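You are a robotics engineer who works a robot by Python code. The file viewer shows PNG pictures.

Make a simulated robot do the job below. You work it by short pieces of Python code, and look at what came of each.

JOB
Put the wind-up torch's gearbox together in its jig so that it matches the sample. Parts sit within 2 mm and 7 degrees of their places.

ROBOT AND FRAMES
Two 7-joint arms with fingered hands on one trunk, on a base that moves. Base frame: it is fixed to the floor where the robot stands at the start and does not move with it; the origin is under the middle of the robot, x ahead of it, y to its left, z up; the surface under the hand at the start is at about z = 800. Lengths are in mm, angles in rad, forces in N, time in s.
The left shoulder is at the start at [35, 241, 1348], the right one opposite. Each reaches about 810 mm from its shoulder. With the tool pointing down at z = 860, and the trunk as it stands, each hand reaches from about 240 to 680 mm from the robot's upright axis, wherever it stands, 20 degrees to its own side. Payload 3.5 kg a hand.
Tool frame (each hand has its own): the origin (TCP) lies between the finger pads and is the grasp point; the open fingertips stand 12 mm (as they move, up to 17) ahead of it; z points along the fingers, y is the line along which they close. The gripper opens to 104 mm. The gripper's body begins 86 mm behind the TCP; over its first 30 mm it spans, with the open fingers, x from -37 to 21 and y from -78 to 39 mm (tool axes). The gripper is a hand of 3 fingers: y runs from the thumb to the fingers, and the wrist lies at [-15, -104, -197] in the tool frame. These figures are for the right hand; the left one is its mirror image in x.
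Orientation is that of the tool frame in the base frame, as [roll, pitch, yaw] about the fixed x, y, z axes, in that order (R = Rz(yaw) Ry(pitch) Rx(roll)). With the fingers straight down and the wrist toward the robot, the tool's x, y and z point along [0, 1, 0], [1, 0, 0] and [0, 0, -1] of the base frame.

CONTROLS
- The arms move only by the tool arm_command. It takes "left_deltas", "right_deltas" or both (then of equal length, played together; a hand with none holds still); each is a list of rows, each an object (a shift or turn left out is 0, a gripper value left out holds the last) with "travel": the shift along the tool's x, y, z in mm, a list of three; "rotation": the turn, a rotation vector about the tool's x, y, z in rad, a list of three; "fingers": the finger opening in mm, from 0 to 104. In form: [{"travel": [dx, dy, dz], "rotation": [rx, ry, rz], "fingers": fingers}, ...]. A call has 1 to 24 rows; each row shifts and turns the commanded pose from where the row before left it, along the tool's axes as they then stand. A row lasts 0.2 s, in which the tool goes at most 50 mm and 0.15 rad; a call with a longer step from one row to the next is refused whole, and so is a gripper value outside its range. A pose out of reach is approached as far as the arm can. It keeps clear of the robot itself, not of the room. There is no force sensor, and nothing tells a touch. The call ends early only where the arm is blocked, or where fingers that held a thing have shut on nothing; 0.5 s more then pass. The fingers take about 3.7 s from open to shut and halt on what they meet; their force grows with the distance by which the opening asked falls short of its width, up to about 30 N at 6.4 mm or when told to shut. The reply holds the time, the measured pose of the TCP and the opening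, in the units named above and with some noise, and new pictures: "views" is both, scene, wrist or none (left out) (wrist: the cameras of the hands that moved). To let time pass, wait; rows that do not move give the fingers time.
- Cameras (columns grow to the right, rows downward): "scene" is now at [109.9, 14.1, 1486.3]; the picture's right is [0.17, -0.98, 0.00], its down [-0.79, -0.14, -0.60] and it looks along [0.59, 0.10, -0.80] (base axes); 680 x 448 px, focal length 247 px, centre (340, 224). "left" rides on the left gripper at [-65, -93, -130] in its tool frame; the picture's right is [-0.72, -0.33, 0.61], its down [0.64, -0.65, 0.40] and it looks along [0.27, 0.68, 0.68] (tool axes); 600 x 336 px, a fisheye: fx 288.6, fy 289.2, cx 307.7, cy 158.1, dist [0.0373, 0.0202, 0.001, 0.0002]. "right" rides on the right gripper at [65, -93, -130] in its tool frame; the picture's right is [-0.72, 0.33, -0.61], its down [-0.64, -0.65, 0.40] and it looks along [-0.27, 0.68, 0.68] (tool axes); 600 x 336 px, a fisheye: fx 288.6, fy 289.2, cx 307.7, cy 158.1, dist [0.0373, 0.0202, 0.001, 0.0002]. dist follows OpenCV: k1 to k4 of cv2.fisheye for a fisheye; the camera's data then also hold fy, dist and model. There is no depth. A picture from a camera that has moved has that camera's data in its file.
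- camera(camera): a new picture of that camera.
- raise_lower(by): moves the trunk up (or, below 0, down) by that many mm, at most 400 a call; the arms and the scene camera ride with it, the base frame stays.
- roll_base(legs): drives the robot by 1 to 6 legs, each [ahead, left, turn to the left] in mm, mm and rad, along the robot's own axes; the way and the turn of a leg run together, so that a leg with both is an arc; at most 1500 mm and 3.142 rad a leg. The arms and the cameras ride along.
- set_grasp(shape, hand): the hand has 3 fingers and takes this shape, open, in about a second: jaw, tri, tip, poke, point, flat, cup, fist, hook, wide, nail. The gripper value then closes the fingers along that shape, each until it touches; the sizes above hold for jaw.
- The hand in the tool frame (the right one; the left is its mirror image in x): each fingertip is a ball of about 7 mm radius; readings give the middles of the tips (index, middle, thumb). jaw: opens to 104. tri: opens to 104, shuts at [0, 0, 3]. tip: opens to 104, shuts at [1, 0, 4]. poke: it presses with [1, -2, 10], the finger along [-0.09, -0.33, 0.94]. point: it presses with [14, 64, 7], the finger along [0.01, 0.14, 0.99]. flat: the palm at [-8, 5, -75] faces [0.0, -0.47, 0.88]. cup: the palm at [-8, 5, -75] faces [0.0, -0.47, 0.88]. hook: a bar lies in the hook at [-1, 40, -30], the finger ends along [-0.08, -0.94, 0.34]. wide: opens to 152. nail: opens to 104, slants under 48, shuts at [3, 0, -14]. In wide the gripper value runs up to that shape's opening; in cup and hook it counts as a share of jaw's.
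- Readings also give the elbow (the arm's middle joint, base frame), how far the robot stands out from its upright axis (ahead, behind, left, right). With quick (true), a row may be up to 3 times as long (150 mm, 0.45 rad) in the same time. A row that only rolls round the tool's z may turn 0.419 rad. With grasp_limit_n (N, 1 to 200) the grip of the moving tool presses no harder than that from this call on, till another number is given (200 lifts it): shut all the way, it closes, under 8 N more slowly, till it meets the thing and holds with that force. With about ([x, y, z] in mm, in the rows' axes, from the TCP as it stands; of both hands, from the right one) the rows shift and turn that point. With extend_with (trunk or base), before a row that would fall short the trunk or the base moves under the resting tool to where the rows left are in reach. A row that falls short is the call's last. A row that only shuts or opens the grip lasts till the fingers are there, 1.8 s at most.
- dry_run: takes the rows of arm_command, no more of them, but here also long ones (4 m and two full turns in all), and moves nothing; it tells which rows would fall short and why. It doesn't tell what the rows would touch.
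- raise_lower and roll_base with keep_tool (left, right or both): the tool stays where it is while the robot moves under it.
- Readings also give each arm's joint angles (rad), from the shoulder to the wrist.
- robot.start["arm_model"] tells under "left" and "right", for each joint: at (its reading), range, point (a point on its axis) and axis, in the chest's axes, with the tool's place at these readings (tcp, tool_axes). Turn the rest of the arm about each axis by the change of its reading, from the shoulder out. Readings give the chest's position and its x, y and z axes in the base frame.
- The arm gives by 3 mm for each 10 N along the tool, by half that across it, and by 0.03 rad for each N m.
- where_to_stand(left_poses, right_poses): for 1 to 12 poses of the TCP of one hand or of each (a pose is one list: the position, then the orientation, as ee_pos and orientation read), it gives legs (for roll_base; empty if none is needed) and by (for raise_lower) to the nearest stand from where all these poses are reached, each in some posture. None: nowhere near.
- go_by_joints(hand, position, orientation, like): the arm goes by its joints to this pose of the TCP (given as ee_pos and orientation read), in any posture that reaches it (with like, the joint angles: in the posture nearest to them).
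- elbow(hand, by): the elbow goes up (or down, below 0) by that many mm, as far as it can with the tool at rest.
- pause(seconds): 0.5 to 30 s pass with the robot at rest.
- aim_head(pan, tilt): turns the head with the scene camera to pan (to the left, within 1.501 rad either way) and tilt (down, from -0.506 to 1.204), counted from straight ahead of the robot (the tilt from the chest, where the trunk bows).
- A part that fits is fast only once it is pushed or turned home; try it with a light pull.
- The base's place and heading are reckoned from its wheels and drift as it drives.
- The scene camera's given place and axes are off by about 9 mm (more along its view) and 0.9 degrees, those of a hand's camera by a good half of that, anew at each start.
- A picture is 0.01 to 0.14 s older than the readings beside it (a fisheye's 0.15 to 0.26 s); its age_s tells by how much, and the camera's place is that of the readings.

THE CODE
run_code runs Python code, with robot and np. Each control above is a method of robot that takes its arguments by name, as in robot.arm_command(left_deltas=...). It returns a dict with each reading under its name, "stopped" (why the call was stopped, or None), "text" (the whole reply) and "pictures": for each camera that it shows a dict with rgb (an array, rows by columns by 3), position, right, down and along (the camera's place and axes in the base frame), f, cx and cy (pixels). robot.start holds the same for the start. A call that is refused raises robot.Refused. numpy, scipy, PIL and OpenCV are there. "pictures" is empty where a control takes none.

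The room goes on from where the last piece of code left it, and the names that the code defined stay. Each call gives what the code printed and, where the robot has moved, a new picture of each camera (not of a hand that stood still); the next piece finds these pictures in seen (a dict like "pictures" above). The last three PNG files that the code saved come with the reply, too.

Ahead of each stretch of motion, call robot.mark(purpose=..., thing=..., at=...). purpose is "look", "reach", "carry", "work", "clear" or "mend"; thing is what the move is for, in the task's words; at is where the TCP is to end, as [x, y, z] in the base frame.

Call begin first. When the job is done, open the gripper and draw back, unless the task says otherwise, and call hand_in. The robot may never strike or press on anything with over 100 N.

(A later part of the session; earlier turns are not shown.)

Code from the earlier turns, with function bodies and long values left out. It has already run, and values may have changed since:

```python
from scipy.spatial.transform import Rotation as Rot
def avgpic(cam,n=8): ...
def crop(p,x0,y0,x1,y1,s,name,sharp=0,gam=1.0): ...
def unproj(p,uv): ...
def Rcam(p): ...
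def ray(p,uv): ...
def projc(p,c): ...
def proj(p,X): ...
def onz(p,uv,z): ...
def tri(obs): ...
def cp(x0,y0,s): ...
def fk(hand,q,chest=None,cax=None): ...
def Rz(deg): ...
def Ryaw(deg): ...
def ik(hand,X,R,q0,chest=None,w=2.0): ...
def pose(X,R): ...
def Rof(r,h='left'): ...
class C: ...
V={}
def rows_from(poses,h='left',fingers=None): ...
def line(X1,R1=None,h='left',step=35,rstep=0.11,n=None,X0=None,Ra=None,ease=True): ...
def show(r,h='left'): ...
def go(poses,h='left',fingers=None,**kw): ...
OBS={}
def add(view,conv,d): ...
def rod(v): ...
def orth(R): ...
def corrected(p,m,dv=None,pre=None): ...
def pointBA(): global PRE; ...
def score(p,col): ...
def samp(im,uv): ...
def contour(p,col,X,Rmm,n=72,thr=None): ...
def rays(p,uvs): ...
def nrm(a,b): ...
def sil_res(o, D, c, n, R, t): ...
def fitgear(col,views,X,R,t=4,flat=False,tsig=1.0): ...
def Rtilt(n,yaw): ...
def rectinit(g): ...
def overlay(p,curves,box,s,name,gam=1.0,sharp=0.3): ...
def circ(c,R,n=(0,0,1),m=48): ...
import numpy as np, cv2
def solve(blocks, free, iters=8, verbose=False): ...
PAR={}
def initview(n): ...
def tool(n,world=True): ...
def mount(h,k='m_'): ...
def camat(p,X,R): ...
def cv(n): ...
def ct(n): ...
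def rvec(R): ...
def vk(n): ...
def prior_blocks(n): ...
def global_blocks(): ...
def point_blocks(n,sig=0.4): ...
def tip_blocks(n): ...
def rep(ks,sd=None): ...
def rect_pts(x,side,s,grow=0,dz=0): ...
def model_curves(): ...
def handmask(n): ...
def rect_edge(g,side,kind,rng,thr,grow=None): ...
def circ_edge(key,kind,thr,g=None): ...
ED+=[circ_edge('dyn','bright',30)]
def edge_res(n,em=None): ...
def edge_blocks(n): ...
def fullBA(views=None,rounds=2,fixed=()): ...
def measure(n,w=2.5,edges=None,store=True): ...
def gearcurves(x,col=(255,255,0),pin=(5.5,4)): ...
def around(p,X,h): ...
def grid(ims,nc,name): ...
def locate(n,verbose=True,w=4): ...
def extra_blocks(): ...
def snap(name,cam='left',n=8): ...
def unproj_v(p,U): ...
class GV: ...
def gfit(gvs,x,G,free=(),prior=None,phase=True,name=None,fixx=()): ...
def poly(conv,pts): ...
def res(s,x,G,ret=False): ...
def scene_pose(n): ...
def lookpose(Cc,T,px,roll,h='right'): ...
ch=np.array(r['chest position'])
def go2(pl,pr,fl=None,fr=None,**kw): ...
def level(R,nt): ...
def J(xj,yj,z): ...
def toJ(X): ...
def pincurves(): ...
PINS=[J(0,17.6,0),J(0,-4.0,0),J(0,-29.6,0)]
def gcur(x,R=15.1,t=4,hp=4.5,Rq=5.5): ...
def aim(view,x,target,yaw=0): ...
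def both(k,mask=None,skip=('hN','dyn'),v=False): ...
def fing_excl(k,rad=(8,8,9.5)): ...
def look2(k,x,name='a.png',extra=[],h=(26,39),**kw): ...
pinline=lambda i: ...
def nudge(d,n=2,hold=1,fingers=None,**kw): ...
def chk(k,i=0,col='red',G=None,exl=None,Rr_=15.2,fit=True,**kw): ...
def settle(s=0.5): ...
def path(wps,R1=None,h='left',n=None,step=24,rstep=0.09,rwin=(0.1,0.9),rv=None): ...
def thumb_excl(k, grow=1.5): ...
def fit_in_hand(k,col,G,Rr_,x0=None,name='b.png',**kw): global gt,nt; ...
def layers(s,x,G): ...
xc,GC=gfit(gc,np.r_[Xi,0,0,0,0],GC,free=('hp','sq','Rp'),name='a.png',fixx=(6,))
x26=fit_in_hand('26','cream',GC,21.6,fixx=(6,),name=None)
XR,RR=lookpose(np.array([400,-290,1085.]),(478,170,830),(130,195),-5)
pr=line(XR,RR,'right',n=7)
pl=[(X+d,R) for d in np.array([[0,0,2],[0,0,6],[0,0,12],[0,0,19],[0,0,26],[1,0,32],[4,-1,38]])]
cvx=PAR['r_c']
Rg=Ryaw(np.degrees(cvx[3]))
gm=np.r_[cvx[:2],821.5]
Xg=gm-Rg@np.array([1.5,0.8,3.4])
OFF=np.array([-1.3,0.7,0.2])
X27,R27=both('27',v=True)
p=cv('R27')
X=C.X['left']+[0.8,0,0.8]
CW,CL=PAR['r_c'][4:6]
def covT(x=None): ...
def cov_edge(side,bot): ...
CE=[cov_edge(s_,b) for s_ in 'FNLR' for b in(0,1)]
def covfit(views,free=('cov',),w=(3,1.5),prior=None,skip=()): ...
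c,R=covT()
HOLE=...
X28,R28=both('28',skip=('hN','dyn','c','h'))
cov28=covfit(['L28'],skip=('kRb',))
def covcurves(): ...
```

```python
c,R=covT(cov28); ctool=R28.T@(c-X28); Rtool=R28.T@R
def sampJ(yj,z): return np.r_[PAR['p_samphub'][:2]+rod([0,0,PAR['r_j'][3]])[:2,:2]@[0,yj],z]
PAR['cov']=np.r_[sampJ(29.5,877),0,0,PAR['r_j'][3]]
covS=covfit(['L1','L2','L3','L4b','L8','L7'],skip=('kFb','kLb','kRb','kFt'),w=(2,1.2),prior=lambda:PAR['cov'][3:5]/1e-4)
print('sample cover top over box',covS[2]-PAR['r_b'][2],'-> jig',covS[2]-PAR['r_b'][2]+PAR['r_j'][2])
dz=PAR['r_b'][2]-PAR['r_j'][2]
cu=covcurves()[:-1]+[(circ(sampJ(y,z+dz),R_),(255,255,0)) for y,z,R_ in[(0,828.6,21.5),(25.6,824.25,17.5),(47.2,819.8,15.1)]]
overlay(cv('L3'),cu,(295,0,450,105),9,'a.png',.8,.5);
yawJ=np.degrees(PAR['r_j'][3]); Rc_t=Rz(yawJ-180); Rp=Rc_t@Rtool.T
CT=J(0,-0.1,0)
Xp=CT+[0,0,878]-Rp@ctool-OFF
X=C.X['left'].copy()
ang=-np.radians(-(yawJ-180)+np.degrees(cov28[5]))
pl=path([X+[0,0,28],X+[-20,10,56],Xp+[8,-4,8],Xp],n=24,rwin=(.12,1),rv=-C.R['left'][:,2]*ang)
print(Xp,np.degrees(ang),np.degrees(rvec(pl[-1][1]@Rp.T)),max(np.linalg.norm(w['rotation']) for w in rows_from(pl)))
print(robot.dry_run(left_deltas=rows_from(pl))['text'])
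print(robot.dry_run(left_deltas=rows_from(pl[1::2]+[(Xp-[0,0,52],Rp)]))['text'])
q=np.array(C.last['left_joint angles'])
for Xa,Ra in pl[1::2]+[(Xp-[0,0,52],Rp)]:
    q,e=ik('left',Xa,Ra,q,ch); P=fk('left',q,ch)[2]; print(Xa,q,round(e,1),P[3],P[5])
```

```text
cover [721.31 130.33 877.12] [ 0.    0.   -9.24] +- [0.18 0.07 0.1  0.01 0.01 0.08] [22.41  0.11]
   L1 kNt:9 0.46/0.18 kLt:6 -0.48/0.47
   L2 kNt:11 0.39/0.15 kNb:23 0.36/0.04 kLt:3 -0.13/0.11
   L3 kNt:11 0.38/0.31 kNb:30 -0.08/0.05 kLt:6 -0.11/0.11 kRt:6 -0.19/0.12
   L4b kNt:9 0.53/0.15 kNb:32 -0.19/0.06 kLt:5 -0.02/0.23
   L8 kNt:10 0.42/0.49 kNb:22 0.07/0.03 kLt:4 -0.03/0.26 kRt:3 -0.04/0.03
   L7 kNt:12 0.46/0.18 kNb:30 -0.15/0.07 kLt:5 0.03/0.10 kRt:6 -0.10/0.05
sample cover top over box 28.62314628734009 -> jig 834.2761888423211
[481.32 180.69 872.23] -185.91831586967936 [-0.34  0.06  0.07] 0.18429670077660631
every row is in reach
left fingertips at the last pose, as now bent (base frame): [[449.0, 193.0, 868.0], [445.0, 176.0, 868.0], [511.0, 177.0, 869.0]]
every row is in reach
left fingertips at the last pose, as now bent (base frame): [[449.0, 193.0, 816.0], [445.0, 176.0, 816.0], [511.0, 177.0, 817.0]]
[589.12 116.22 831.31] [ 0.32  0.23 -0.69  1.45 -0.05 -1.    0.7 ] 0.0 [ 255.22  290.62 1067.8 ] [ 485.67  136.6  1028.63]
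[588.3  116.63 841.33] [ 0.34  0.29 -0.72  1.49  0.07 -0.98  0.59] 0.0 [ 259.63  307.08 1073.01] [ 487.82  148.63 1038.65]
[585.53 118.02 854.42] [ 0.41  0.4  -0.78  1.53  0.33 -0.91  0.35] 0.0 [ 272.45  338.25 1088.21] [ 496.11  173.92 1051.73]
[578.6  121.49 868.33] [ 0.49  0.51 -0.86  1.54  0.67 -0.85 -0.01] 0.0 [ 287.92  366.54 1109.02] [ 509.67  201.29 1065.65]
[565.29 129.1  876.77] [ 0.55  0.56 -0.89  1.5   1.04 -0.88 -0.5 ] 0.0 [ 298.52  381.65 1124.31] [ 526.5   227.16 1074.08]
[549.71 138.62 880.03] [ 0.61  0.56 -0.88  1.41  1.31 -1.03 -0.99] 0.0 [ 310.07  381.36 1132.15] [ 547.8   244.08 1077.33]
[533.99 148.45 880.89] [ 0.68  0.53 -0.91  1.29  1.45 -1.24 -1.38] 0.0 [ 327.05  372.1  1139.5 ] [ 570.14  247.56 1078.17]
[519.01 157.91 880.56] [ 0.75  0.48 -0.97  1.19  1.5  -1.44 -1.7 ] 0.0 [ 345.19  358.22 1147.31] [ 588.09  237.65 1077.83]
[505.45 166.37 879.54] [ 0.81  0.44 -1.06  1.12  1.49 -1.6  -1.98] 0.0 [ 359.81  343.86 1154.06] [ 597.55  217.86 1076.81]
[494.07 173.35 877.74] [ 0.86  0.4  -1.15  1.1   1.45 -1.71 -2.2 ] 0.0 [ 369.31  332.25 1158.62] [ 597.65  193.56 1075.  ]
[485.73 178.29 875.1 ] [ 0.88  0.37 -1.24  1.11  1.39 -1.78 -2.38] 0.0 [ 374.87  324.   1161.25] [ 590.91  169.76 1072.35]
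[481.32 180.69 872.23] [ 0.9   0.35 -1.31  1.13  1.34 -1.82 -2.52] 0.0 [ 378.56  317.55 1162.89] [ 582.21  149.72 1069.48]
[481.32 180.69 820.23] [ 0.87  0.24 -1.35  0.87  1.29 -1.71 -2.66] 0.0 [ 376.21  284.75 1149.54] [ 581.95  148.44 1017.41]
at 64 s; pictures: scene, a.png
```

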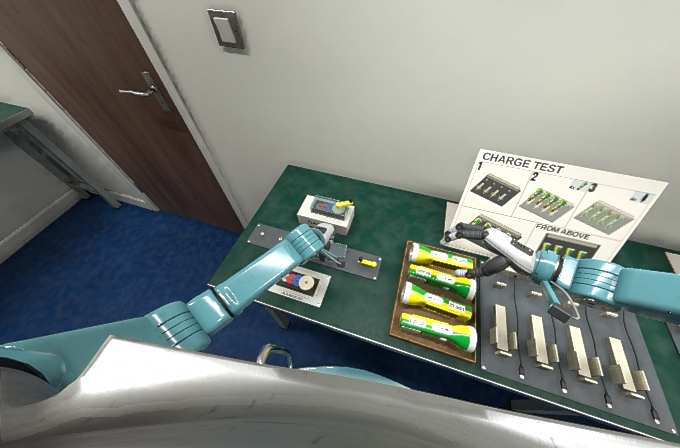

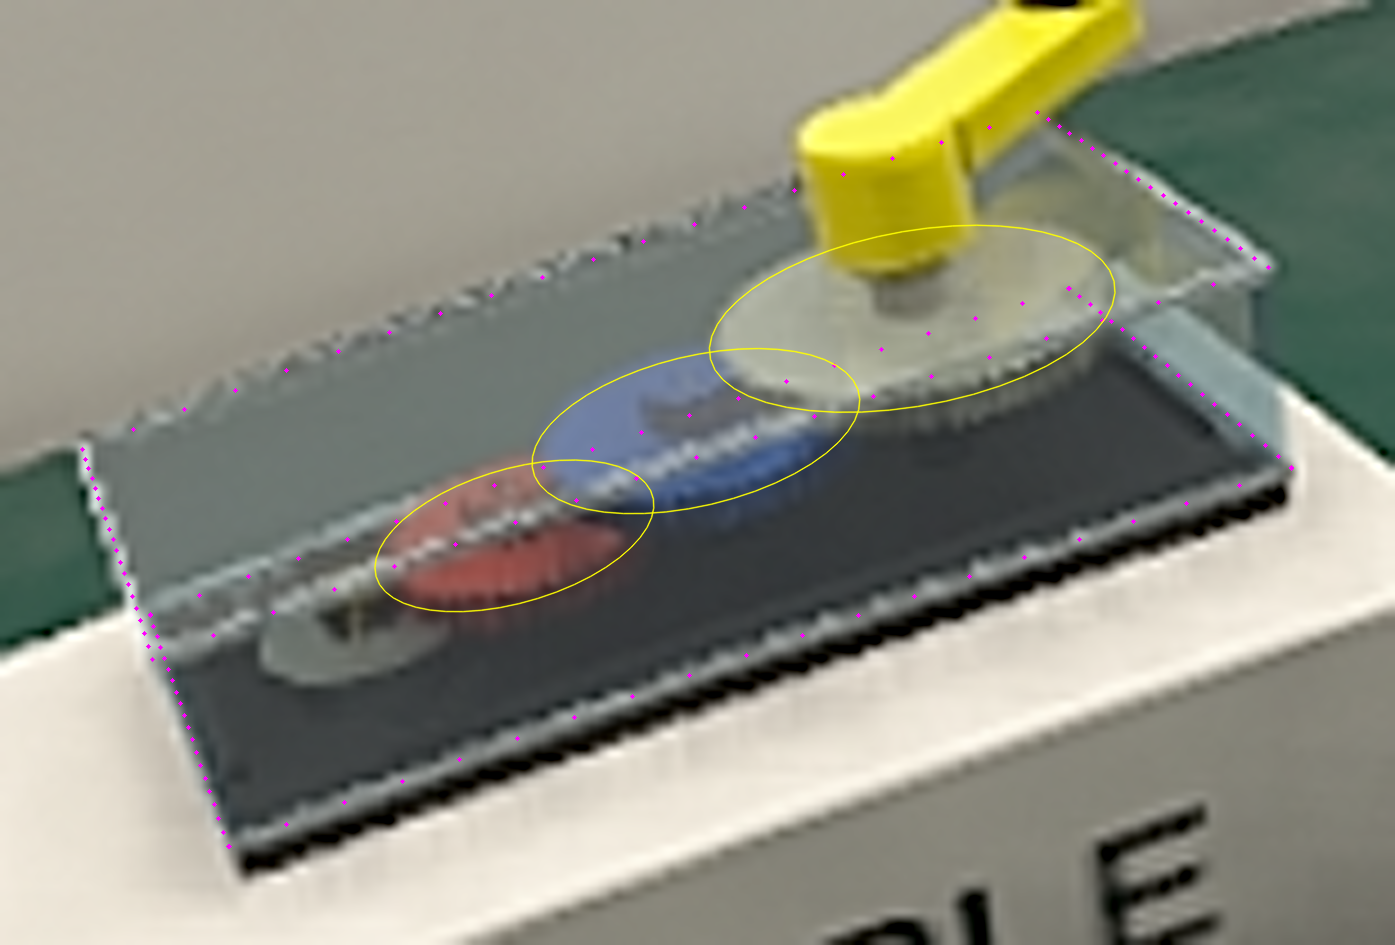

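```python
robot.mark(purpose='carry',thing='cover',at=Xp.tolist())
try:
    r=go(pl)
except robot.Refused as ex:
    print('refused',ex)
    pl=path([X+[0,0,28],X+[-20,10,56],Xp+[8,-4,8],Xp],n=31,rwin=(.12,1),rv=-C.R['left'][:,2]*ang)
    r=go(pl[:7]); r=go(pl[7:])
settle()
X29,R29=both('29',skip=('hN','dyn','c','h'),v=True)
def covpred(X,R):
    Rw=R@Rtool; yaw=np.arctan2(Rw[1,0],Rw[0,0]); t=Rot.from_matrix(Rw@rod([0,0,-yaw])).as_rotvec()
    PAR['cov']=np.r_[X+R@ctool,t[:2],yaw+t[2]]; return covrep('pred')
def covrep(s=''):
    c,R=covT(); x=PAR['cov']; print(s,'top J',toJ(c),'bottom J',toJ(c-24.5*R[:,2]),'hole J',toJ(c+R@[0,29.45,0]),'tilt',np.degrees(x[3:5]),'yaw err',(np.degrees(x[5])-yawJ)%360-180)
covpred(X29,R29); cov29=covfit(['L29','R29'],skip=('kRb',)); covrep('fit')
overlay(cv('L29'),covcurves(),(220,70,500,336),4.5,'a.png');p=cv('R29');overlay(p,covcurves(),around(p,CT+[0,0,845],45),10,'b.png',.8,1);
```

```text
refused row 8 steps farther than a row can; nothing moved
t 65.5 stop None pos [585.5, 119.4, 850.9] cmd [586.64 117.46 850.39] d [-1.14  1.94  0.51] rot err deg [-0.19 -0.03 -0.17] w 48.0 tips [[-6.3, 32.1, 3.4], [11.2, 34.0, 4.0], [-0.4, -31.6, 3.5]] q [0.375, 0.37, -0.752, 1.529, 0.246, -0.932, 0.417]
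t 70.8 stop None pos [481.8, 182.1, 871.7] cmd [481.32 180.69 872.23] d [ 0.48  1.41 -0.53] rot err deg [0.15 0.24 0.17] w 48.5 tips [[-6.3, 32.1, 3.4], [10.1, 32.9, 2.7], [-0.4, -31.6, 3.5]] q [0.939, 0.36, -1.381, 1.129, 1.398, -1.784, -2.515]
L29 TCP [480.74 181.74 871.62] +- [0.06 0.08 0.12] off cmd [-0.58  1.05 -0.61] rot [0.06 0.14 0.02] off read [-1.16 -0.46  0.12]
    jF:52 -0.00/0.04 jL:27 -0.01/0.08 jR:11 -0.00/0.02 sN:69 0.01/0.06
R29 TCP [ 514.44 -184.94 1006.12] +- [0.28 0.35 0.33] off cmd [ 0.01 -0.09 -0.49] rot [-0.1   0.05  0.  ] off read [-0.36  0.86  0.92]
    jF:12 -0.13/0.05 jN:12 -0.39/0.11 jL:3 0.13/0.08 jR:15 -0.51/0.12 bN:12 0.02/0.03 bL:9 -0.44/0.19 bR:5 -0.06/0.22 sN:31 0.05/0.04 sL:6 0.12/0.17 sR:12 -0.18/0.04 sF:18 -0.11/0.09
TCP [480.74 181.74 871.62] off cmd [-0.58  1.05 -0.61] rot [0.06 0.14 0.02] Rcam [ 400.08 -289.96 1084.79]
pred top J [  0.67   0.39 877.19] bottom J [  0.61   0.25 852.69] hole J [  0.72 -29.06 877.35] tilt [-0.28  0.2 ] yaw err 0.08498419925757617
cover [480.53 181.92 877.15] [ -1.04   0.01 170.47] +- [0.16 0.05 0.25 0.26 0.18 0.16] [22.41  0.11]
   L29 kFb:17 -0.07/0.19 kNt:7 0.06/0.10 kNb:8 -0.04/0.13 kLt:4 -0.04/0.08 kRt:16 0.01/0.12
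   R29 kLt:8 0.07/0.45 kLb:5 -0.39/0.06
fit top J [  0.81   0.68 877.15] bottom J [  0.87   0.24 852.65] hole J [  0.46 -28.77 877.67] tilt [-1.04  0.01] yaw err -0.6807965364732524
at 71 s; pictures: scene, left, a.png, b.png
```

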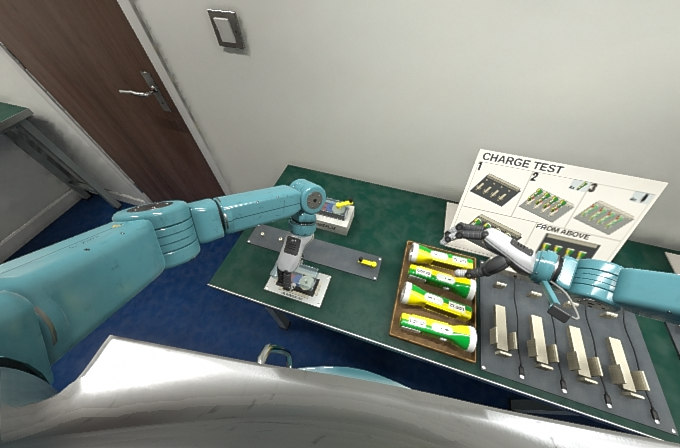

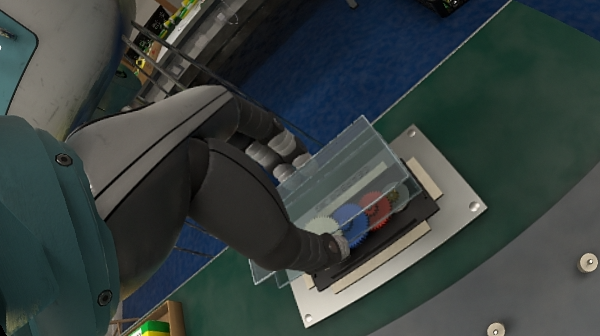

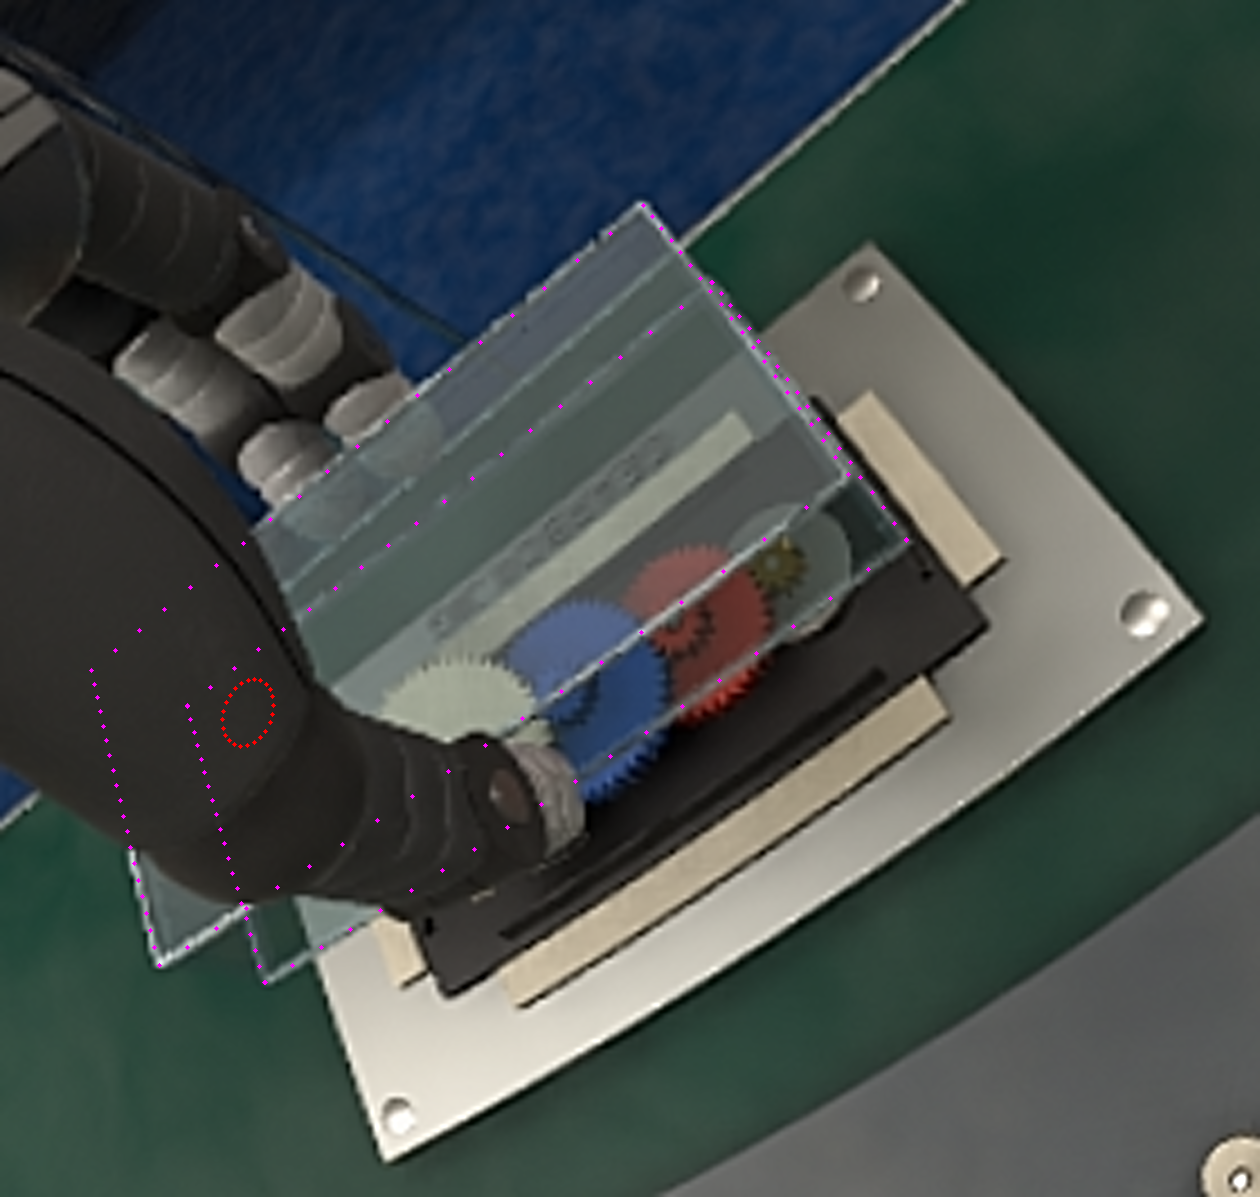

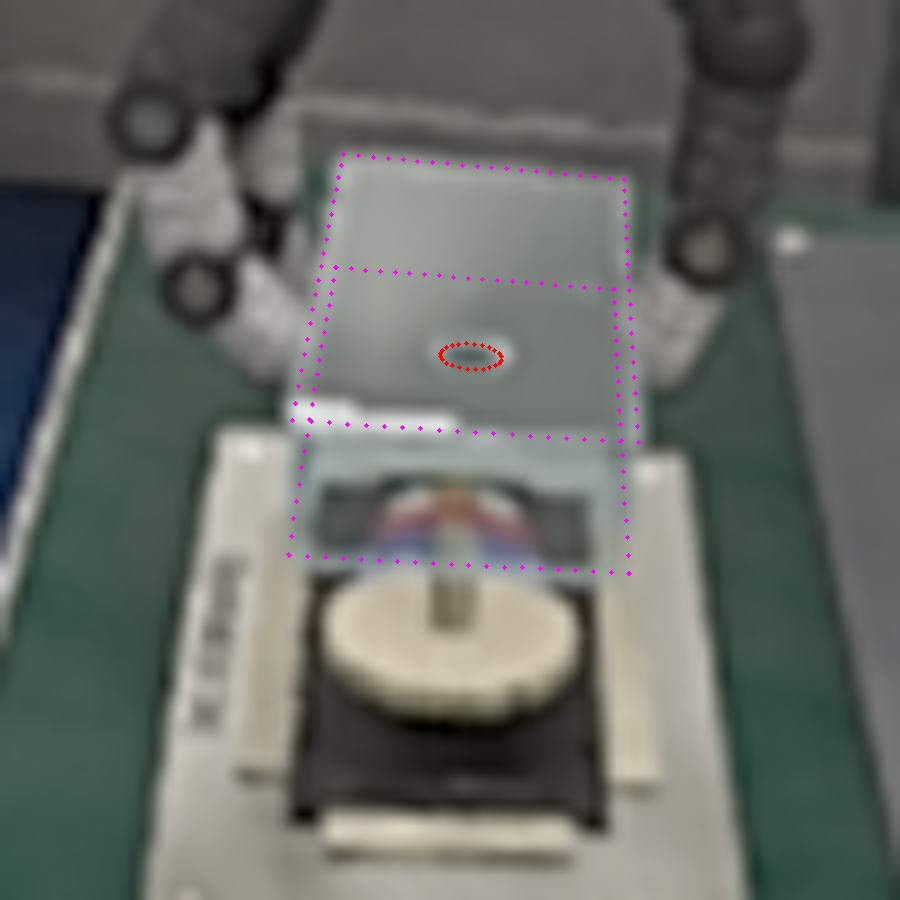

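```python
_hm=handmask
def handmask(n):
    p=V[n]
    if not p.get('nocol'): return _hm(n)
    keep=p['rgbf']; p['rgbf']=np.zeros_like(keep); m=_hm(n); p['rgbf']=keep; return m
for e in ED:
    if e['g']=='j': e['thr']=25
def both2(k,v=False):
    X,R=both(k,skip=('dyn','c','h'),v=v); V['L'+k]['nocol']=True; return X,R
V['L29']['nocol']=True; V['L29']['mask']=[proj(ct('L29'),ctool+np.array([[29,60,1],[29,-60,1],[29,-60,-26],[-29,-60,-26],[-29,60,-26],[-29,60,1]])@Rtool.T)]
X29,R29=locate('L29'); CM=V['L29'].pop('mask')
covpred(X29,R29); cov29=covfit(['L29'],skip=('kRb',),w=(2,1.2)); covrep('fit')
# housing place
h0=PAR['r_h'].copy()
for vs in (['L2','L3','L4b','L8'],['L17'],['L21','L22'],['L23'],['L26'],['L29']):
    PAR['r_h']=h0.copy();B=[((lambda:(PAR['r_h']-h0)/[2,2,.001,.02,.001,.001]),['r_h'],0)]
    for n in vs:
        sk=V[n].get('skip',[]);V[n]['skip']=['hN'] 
        if n=='L29': V[n]['mask']=CM
        em=measure(n,2,[e for e in ED if e['g']=='h'],False);V[n]['skip']=sk
        if n=='L29': V[n].pop('mask')
        B.append(((lambda n=n,em=em:np.concatenate(edge_res(n,em))/.3),['r_h'],1.2))
    solve(B,['r_h']); print(vs,toJ(PAR['r_h'][:3]),np.degrees(PAR['r_h'][3])-yawJ,[(e[0]['name'],len(e[1])) for e in em])
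PAR['r_h']=h0.copy()
cu=[(circ(PINS[i]+[0,0,z],R_),(255,255,0),1) for i,z,R_ in[(2,828.6,21.5),(1,824.25,17.5),(0,819.8,15.1)]]+[(circ(PAR['dyn'][:3],11.85),(255,0,0),1)]+[(rect_pts(PAR['r_h'],s_,np.linspace(-1,1,20))[0],(0,255,0),1) for s_ in 'FNLR']
overlay(cv('L29'),cu,(290,145,455,305),8,'a.png',.7,.5);
```

```text
L29 TCP [480.74 181.75 871.61] +- [0.06 0.07 0.11] off cmd [-0.58  1.05 -0.62] rot [0.05 0.14 0.02] off read [-1.16 -0.45  0.11]
    jF:52 -0.00/0.04 jN:6 -0.04/0.04 jL:27 -0.00/0.08 jR:10 0.01/0.03 sN:69 0.01/0.06
pred top J [  0.67   0.39 877.18] bottom J [  0.6    0.26 852.68] hole J [  0.71 -29.06 877.34] tilt [-0.29  0.2 ] yaw err 0.08482464546503365
cover [480.75 181.92 877.49] [ -0.79  -0.09 170.37] +- [0.1  0.05 0.13 0.15 0.11 0.11] [22.41  0.11]
   L29 kFt:13 -0.09/0.11 kFb:17 0.07/0.24 kNt:20 -0.01/0.11 kNb:19 -0.00/0.09 kLt:5 0.00/0.16 kRt:18 0.01/0.14
fit top J [  1.02   0.71 877.49] bottom J [  1.11   0.39 852.99] hole J [  0.62 -28.73 877.88] tilt [-0.79 -0.09] yaw err -0.7852734351438642
['L2', 'L3', 'L4b', 'L8'] [ -0.3   -0.08 809.3 ] -0.006079110698086865 [('hF', 8), ('hR', 11), ('hNfence', 21)]
['L17'] [ -0.26  -0.35 809.3 ] -0.06959689224800414 [('hF', 9), ('hNfence', 20), ('hRfence', 12)]
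['L21', 'L22'] [ -0.32  -0.11 809.3 ] -0.02003627992020185 [('hF', 29)]
['L23'] [ -0.23  -0.46 809.3 ] -0.006475718400881902 [('hL', 7), ('hNfence', 20), ('hRfence', 12)]
['L26'] [ -0.24  -0.36 809.3 ] 1.219192848012085e-06 [('hL', 8), ('hNfence', 7), ('hRfence', 12)]
['L29'] [  0.21  -0.08 809.3 ] 0.022492799258179375 [('hFfence', 25)]
at 71 s; pictures: a.png
```

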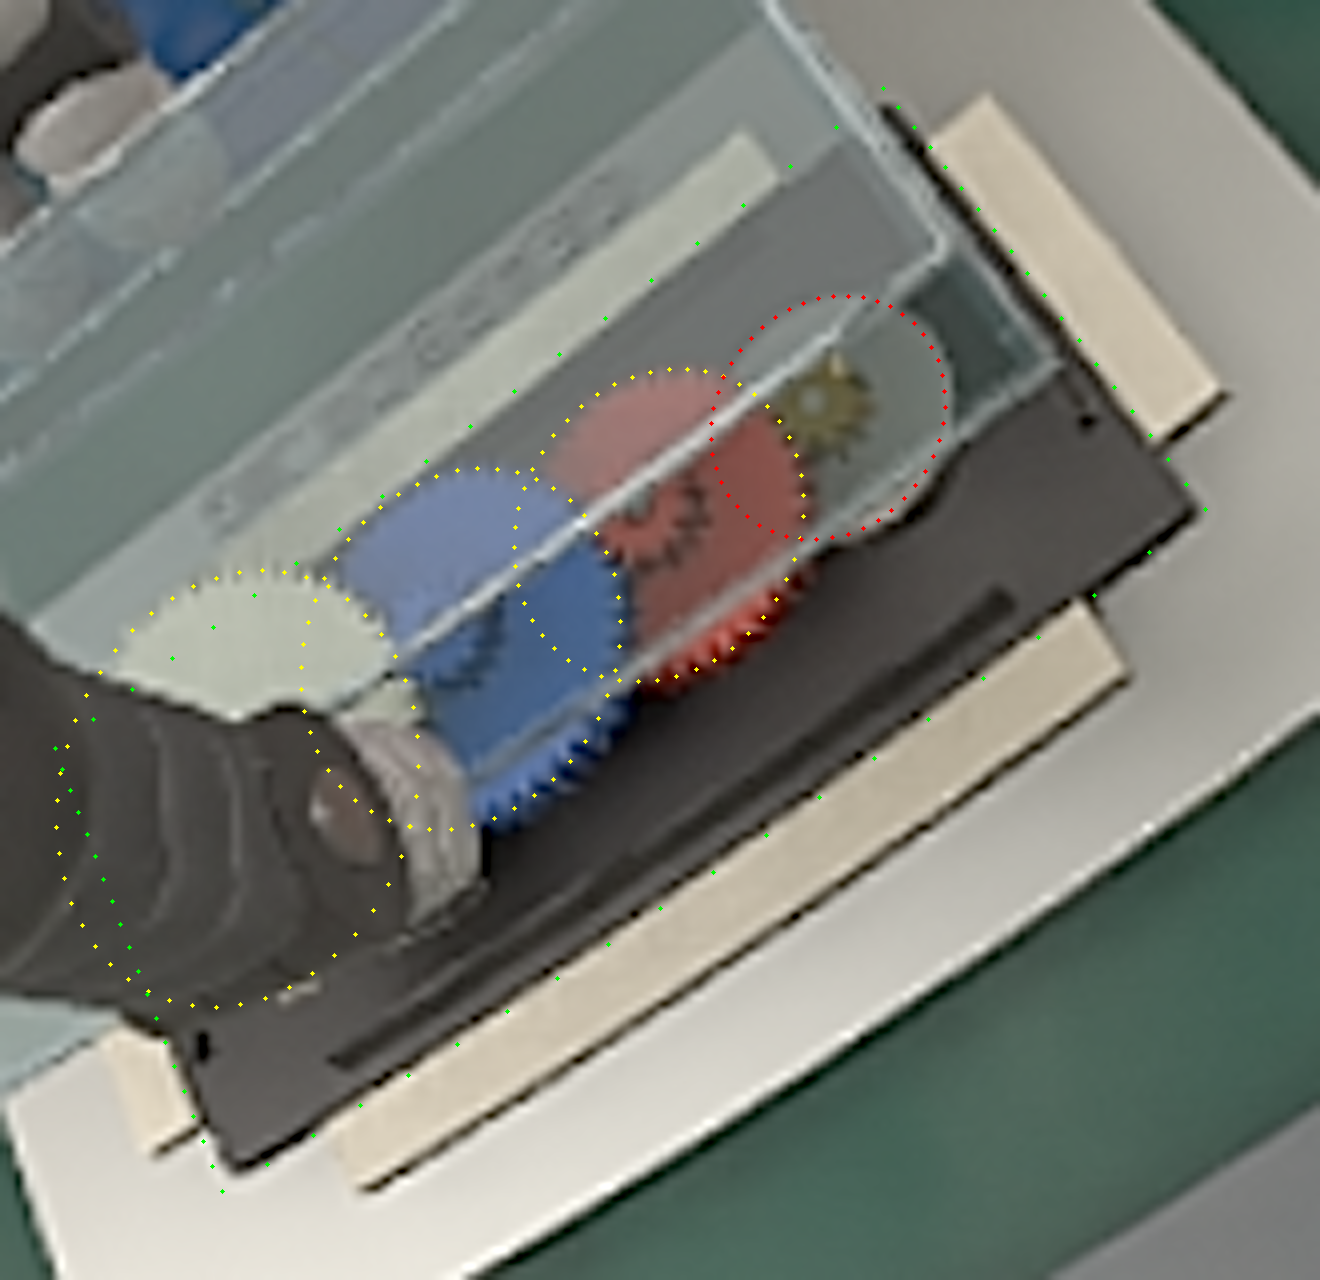

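```python
def cov_aim(k,z,gain=1.0):
    X,R=tool('L'+k); c,Rw=covT(); D=rod(gain*Rot.from_matrix(Rc_t@Rw.T).as_rotvec())
    Xn=J(0.1,0.1,z)+D@(X-c); return Xn-(X-V['L'+k]['cmdX']),D@V['L'+k]['cmdR']
c,Rw=covT(); ctool=R29.T@(c-X29); Rtool=R29.T@Rw
Xn,Rn=cov_aim('29',850)
robot.mark(purpose='carry',thing='cover',at=(Xn-[0,0,15]).tolist())
r=go(line(Xn,Rn,n=5)); settle()
def covchk(k,img=True):
    X,R=both2(k); V['L'+k]['mask']=CM; X,R=locate('L'+k,0); V['L'+k].pop('mask')
    covpred(X,R); p0=PAR['cov'].copy(); x=covfit(['L'+k],skip=('kRb',),w=(2,1.2),prior=lambda:(PAR['cov']-p0)/[.7,.7,.7,.012,.012,.012]); covrep('fit')
    if img:
        p=cv('R'+k);grid([overlay(cv('L'+k),covcurves(),(235,100,445,310),4,None,.8),overlay(p,covcurves()[-1:],around(p,CT+[0,0,825],42),10,None,.8,1)],2,'a.png')
    return X,R,x
X30,R30,cov30=covchk('30')
```

```text
t 72.7 stop None pos [479.2, 182.2, 844.2] cmd [480.31 180.31 844.74] d [-1.11  1.89 -0.54] rot err deg [-0.03  0.35 -0.21] w 47.8 tips [[-6.3, 32.1, 3.4], [10.6, 31.4, 3.8], [-1.8, -32.1, 3.5]] q [0.911, 0.305, -1.396, 1.005, 1.367, -1.737, -2.573]
TCP [479.16 181.85 844.56] off cmd [-1.14  1.54 -0.18] rot [-0.11  0.21 -0.22] Rcam [ 400.09 -289.99 1084.81]
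pred top J [ -0.52   0.51 850.44] bottom J [ -0.54   0.43 825.94] hole J [ -0.64 -28.94 850.52] tilt [-0.16  0.07] yaw err -0.23322763842548966
cover [479.04 182.17 850.43] [  0.99   0.06 172.89] +- [0.16 0.05 0.27 0.25 0.11 0.14] [22.41  0.11]
   L30 kFt:5 0.26/0.12 kFb:9 -0.10/0.07 kNt:20 0.04/0.09 kNb:21 -0.03/0.13 kRt:18 0.02/0.10
fit top J [ -0.7    0.7  850.43] bottom J [ -0.79   1.11 825.94] hole J [  0.19 -28.73 849.94] tilt [0.99 0.06] yaw err 1.733248497399103
at 73 s; pictures: scene, left, a.png
```

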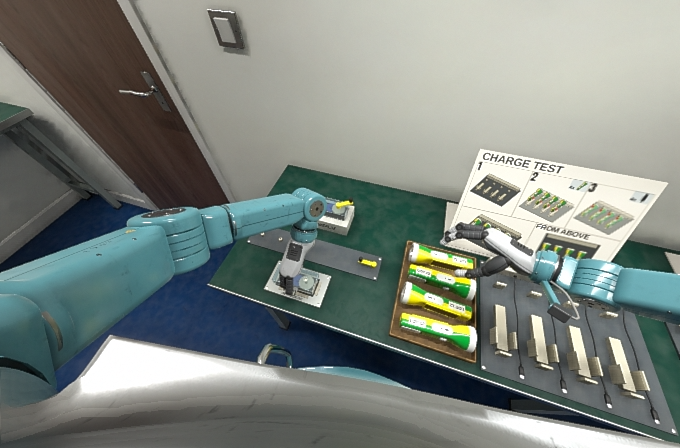

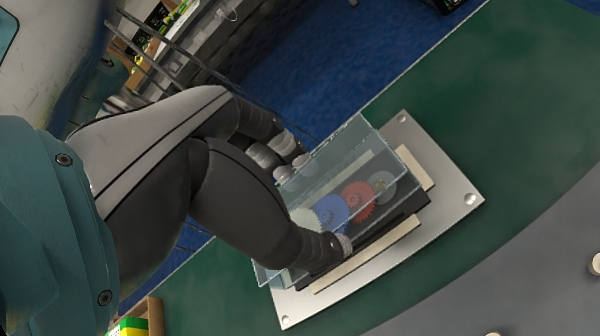

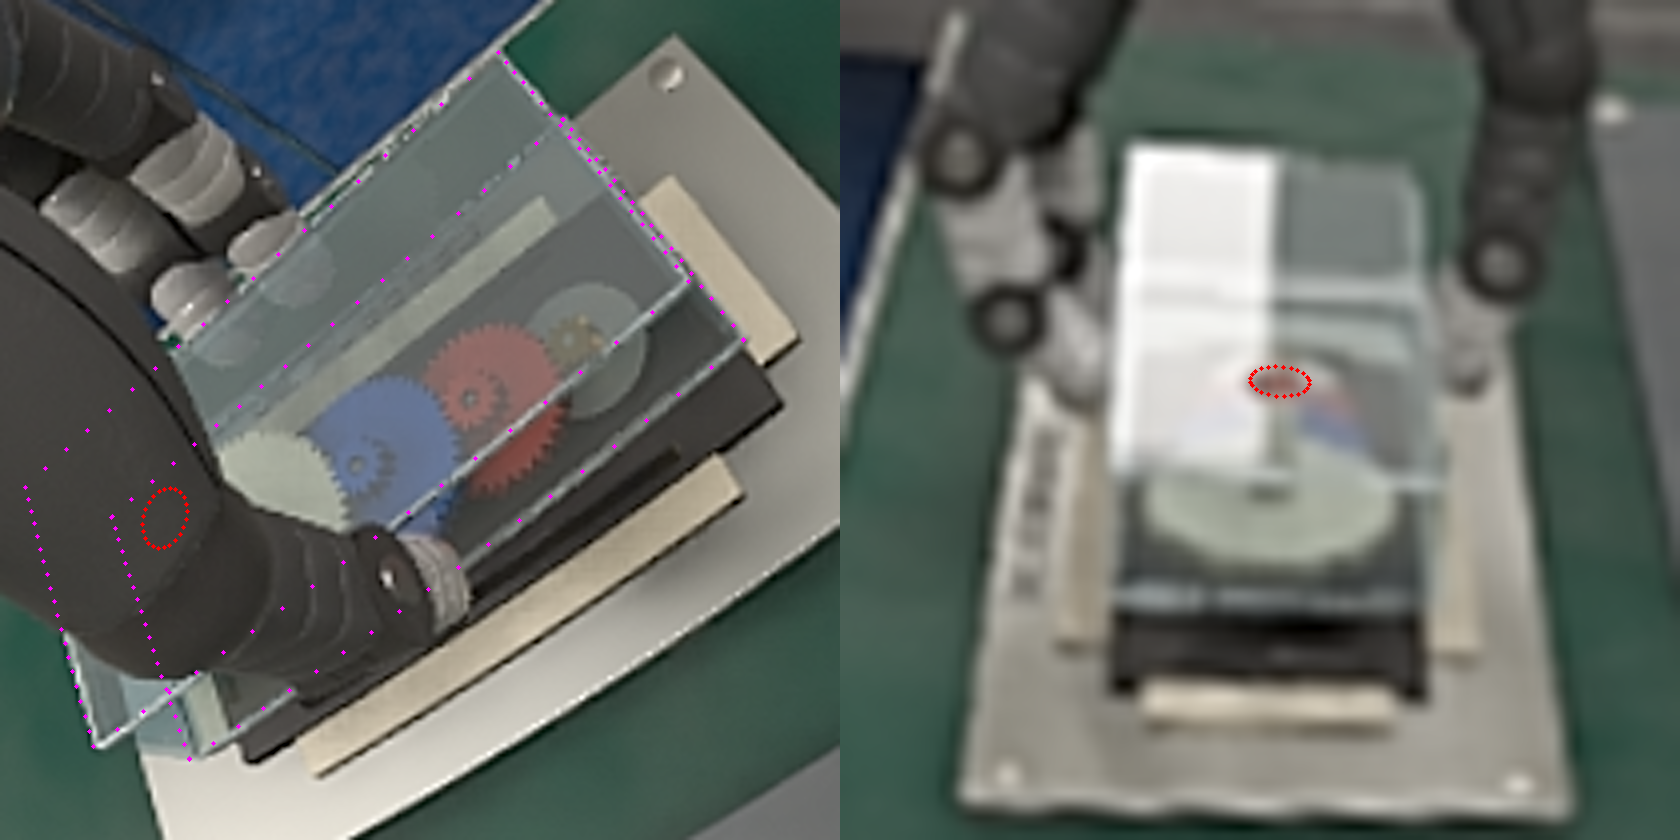

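```python
c,Rw=covT(); ctool=R30.T@(c-X30); Rtool=R30.T@Rw
Xn,Rn=cov_aim('30',847.3,0.9)
r=go(line(Xn,Rn,n=2)); settle()
X31,R31,cov31=covchk('31')
```

```text
t 74.1 stop None pos [481.2, 181.2, 841.9] cmd [481.   179.5  841.61] d [0.2  1.7  0.29] rot err deg [ 0.28  0.3  -0.08] w 48.0 tips [[-6.3, 32.1, 3.4], [10.6, 31.4, 3.8], [-1.3, -31.8, 2.9]] q [0.911, 0.298, -1.401, 0.991, 1.36, -1.731, -2.601]
TCP [480.16 180.85 841.74] off cmd [-0.84  1.35  0.13] rot [0.21 0.23 0.04] Rcam [ 400.26 -289.9  1085.04]
pred top J [  0.44  -0.07 847.62] bottom J [  0.4    0.1  823.12] hole J [  0.66 -29.52 847.41] tilt [0.42 0.03] yaw err 0.43241859524425763
cover [480.54 181.18 847.83] [ -0.1   -0.02 170.19] +- [0.11 0.07 0.13 0.14 0.13 0.15] [22.41  0.11]
   L31 kFt:13 -0.07/0.09 kNt:21 -0.00/0.07 kNb:20 -0.06/0.08 kLt:5 0.09/0.13 kRt:18 1.32/0.20
fit top J [  0.93  -0.05 847.83] bottom J [  0.94  -0.09 823.33] hole J [  0.43 -29.5  847.88] tilt [-0.1  -0.02] yaw err -0.9644268461463525
at 75 s; pictures: scene, a.png
```

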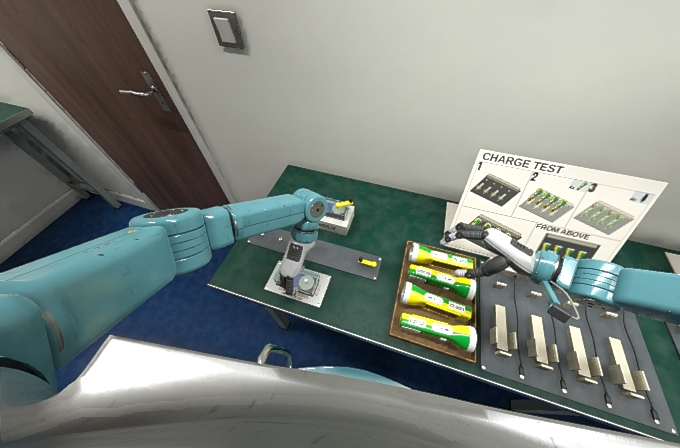

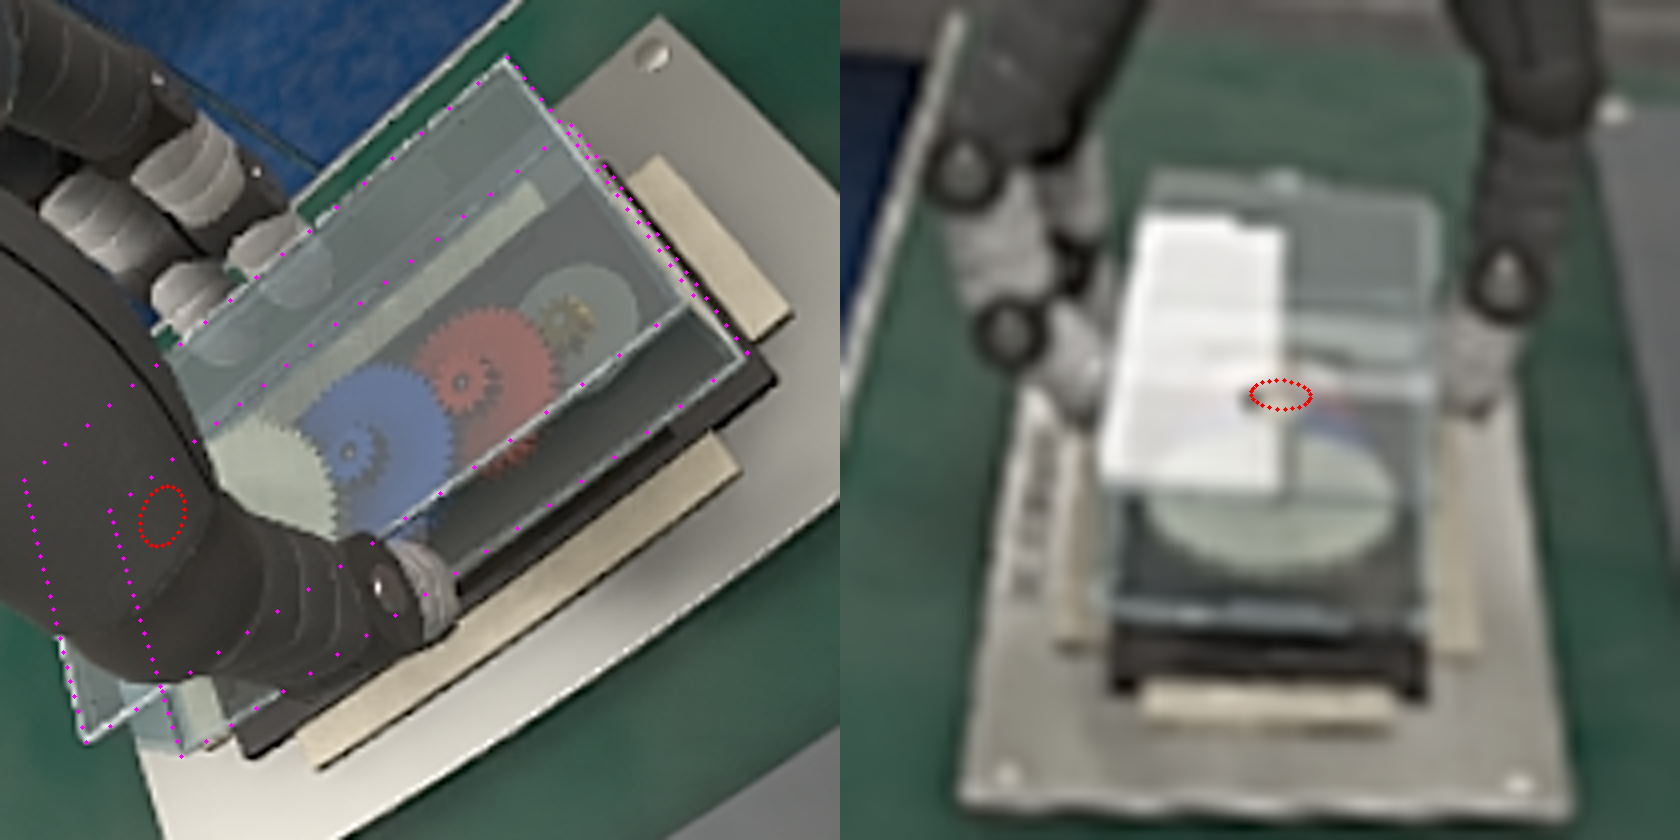

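```python
def covbest(k):
    p0=PAR['cov'].copy();best=None
    import io,contextlib
    for dy in (-.035,-.017,0,.017,.035):
        PAR['cov']=p0+[-8*dy,0,0,dy*.5,0,dy]
        with contextlib.redirect_stdout(io.StringIO()): x=covfit(['L'+k],skip=('kRb','kFb'),w=(2.5,2,1.2),prior=lambda:(PAR['cov']-p0)/[1,1,1,.03,.03,.03])
        em=measure('L'+k,1.2,[e for e in CE if e['name'] not in('kRb','kFb')],False); sc=np.exp(-(np.concatenate(edge_res('L'+k,em))/.3)**2).sum()
        if best is None or sc>best[0]: best=(sc,x)
    PAR['cov']=best[1]; x=covfit(['L'+k],skip=('kRb','kFb'),w=(1.2,),prior=lambda:(PAR['cov']-p0)/[1,1,1,.03,.03,.03]); covrep('fit'); return x
def covchk(k,img=True):
    X,R=both2(k); V['L'+k]['mask']=CM; X,R=locate('L'+k,0); V['L'+k].pop('mask')
    covpred(X,R); x=covbest(k)
    if img:
        p=cv('R'+k);grid([overlay(cv('L'+k),covcurves(),(235,100,445,310),4,None,.8),overlay(p,covcurves()[-1:],around(p,CT+[0,0,825],42),10,None,.8,1)],2,'a.png')
    return X,R,x
cov31=covbest('31')
```

```text
cover [480.47 181.37 847.98] [  0.04  -0.09 169.78] +- [0.09 0.06 0.13 0.14 0.13 0.12] [22.41  0.11]
   L31 kFt:13 -0.03/0.09 kNt:23 -0.01/0.05 kNb:22 -0.00/0.06 kLt:4 -0.01/0.10 kRt:9 -0.00/0.06
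fit top J [  0.84   0.13 847.98] bottom J [  0.87   0.15 823.48] hole J [  0.13 -29.31 847.95] tilt [ 0.04 -0.09] yaw err -1.3735561048674754
at 75 s; pictures: none, as the robot has not moved
```

```python
c,Rw=covT(); ctool=R31.T@(c-X31); Rtool=R31.T@Rw
Xn,Rn=cov_aim('31',838.8,0.85)
r=go(line(Xn,Rn,n=6,ease=False)); settle()
X32,R32,cov32=covchk('32')
```

```text
t 76.1 stop None pos [479.4, 180.4, 832.5] cmd [480.27 179.57 832.43] d [-0.87  0.83  0.07] rot err deg [0.3  0.18 0.01] w 48.1 tips [[-6.3, 32.1, 3.4], [10.7, 31.2, 4.1], [0.1, -31.5, 3.6]] q [0.897, 0.279, -1.4, 0.942, 1.354, -1.709, -2.616]
TCP [479.29 180.32 831.78] off cmd [-0.98  0.75 -0.65] rot [ 0.23  0.13 -0.09] Rcam [ 400.27 -289.86 1085.05]
pred top J [  0.04  -0.52 838.  ] bottom J [  0.09  -0.5  813.5 ] hole J [ -0.13 -29.97 837.97] tilt [ 0.03 -0.12] yaw err -0.3382446077091288
cover [479.53 181.11 837.72] [  0.35   0.19 171.75] +- [0.09 0.06 0.14 0.15 0.13 0.11] [22.41  0.11]
   L32 kFt:11 -0.01/0.10 kNt:22 0.00/0.05 kNb:23 -0.01/0.05 kLt:4 -0.01/0.07 kRt:9 -0.00/0.08
fit top J [ -0.05  -0.28 837.72] bottom J [ -0.16  -0.14 813.22] hole J [  0.26 -29.72 837.55] tilt [0.35 0.19] yaw err 0.6016153357850555
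at 77 s; pictures: scene, left, a.png
```

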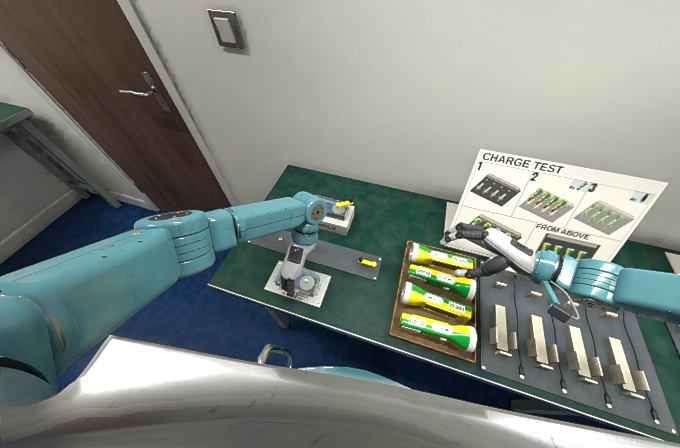

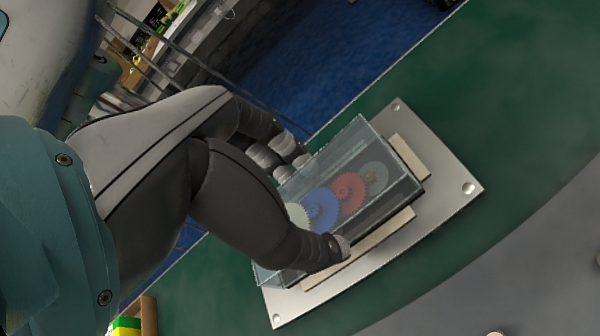

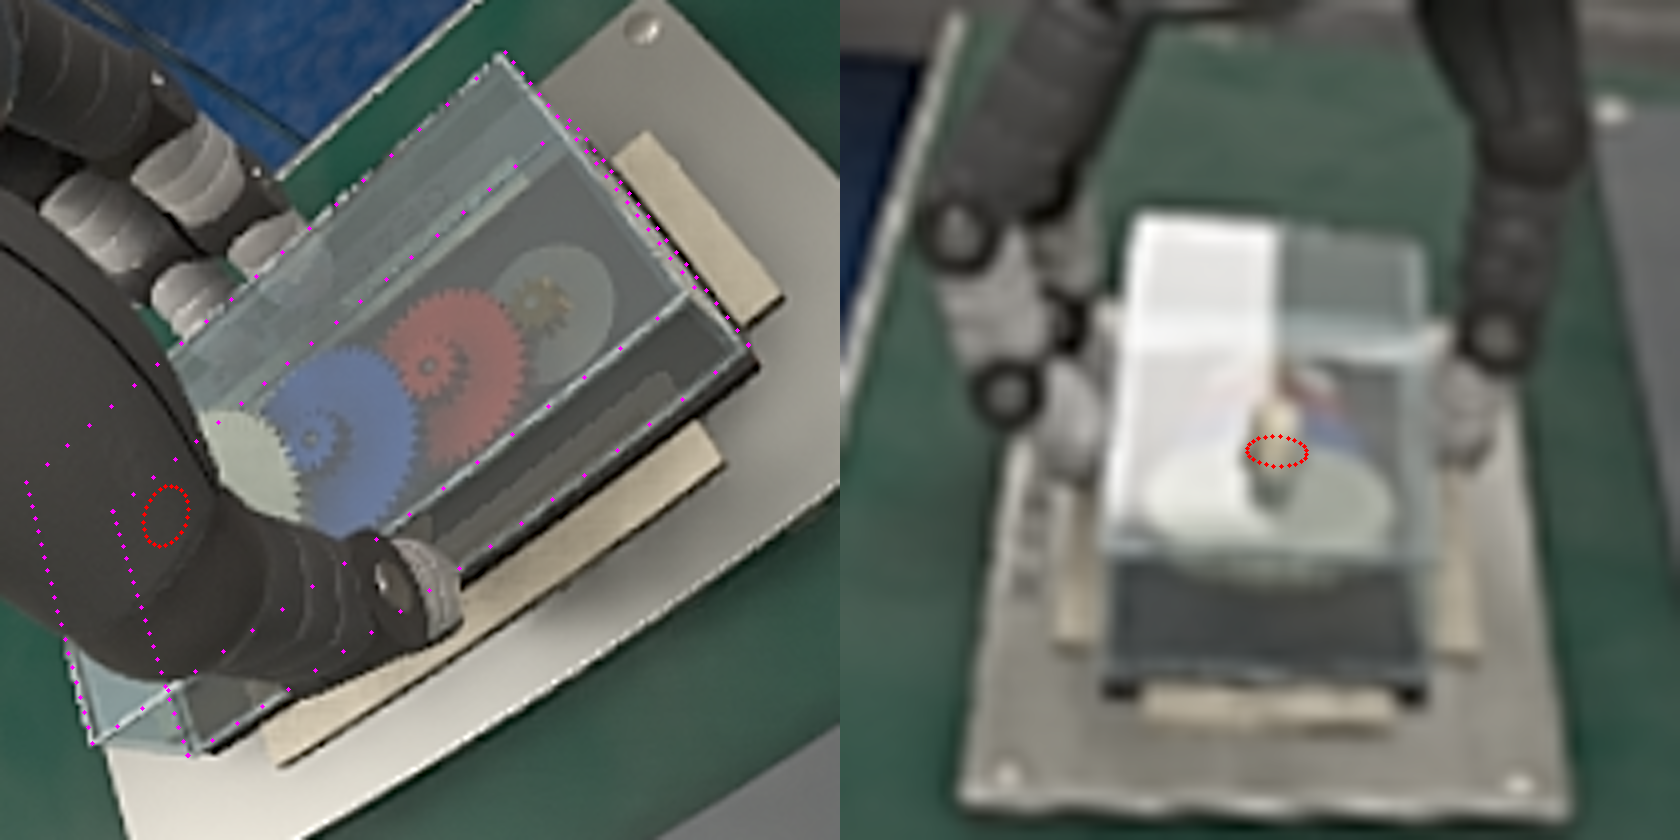

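```python
c,Rw=covT(); ctool=R32.T@(c-X32); Rtool=R32.T@Rw
Xn,Rn=cov_aim('32',832.0,0.6)
robot.mark(purpose='work',thing='cover',at=Xn.tolist())
r=go(line(Xn,Rn,n=4,ease=False)); settle()
X33,R33,cov33=covchk('33')
```

```text
t 77.7 stop None pos [479.3, 180.3, 828.7] cmd [480.49 179.9  826.71] d [-1.19  0.4   1.99] rot err deg [-0.03  0.14 -0.26] w 48.1 tips [[-6.3, 32.1, 3.4], [10.7, 31.2, 4.1], [-1.7, -32.4, 3.1]] q [0.895, 0.276, -1.401, 0.929, 1.351, -1.7, -2.635]
TCP [479.5  180.83 828.56] off cmd [-0.99  0.93  1.84] rot [-0.02  0.19 -0.22] Rcam [ 399.89 -289.89 1084.82]
pred top J [  0.07   0.3  834.52] bottom J [  0.02   0.24 810.02] hole J [  0.13 -29.15 834.59] tilt [-0.12  0.14] yaw err 0.11626589481724636
cover [479.21 181.04 834.3 ] [ -0.23   0.3  171.39] +- [0.09 0.04 0.13 0.14 0.13 0.1 ] [22.41  0.11]
   L33 kFt:13 -0.01/0.08 kNt:22 0.01/0.05 kNb:22 0.00/0.11 kLt:4 0.04/0.02 kRt:18 -0.00/0.07
fit top J [ -0.36  -0.39 834.3 ] bottom J [ -0.47  -0.5  809.8 ] hole J [ -0.24 -29.84 834.44] tilt [-0.23  0.3 ] yaw err 0.23930938890401876
at 78 s; pictures: scene, left, a.png
```

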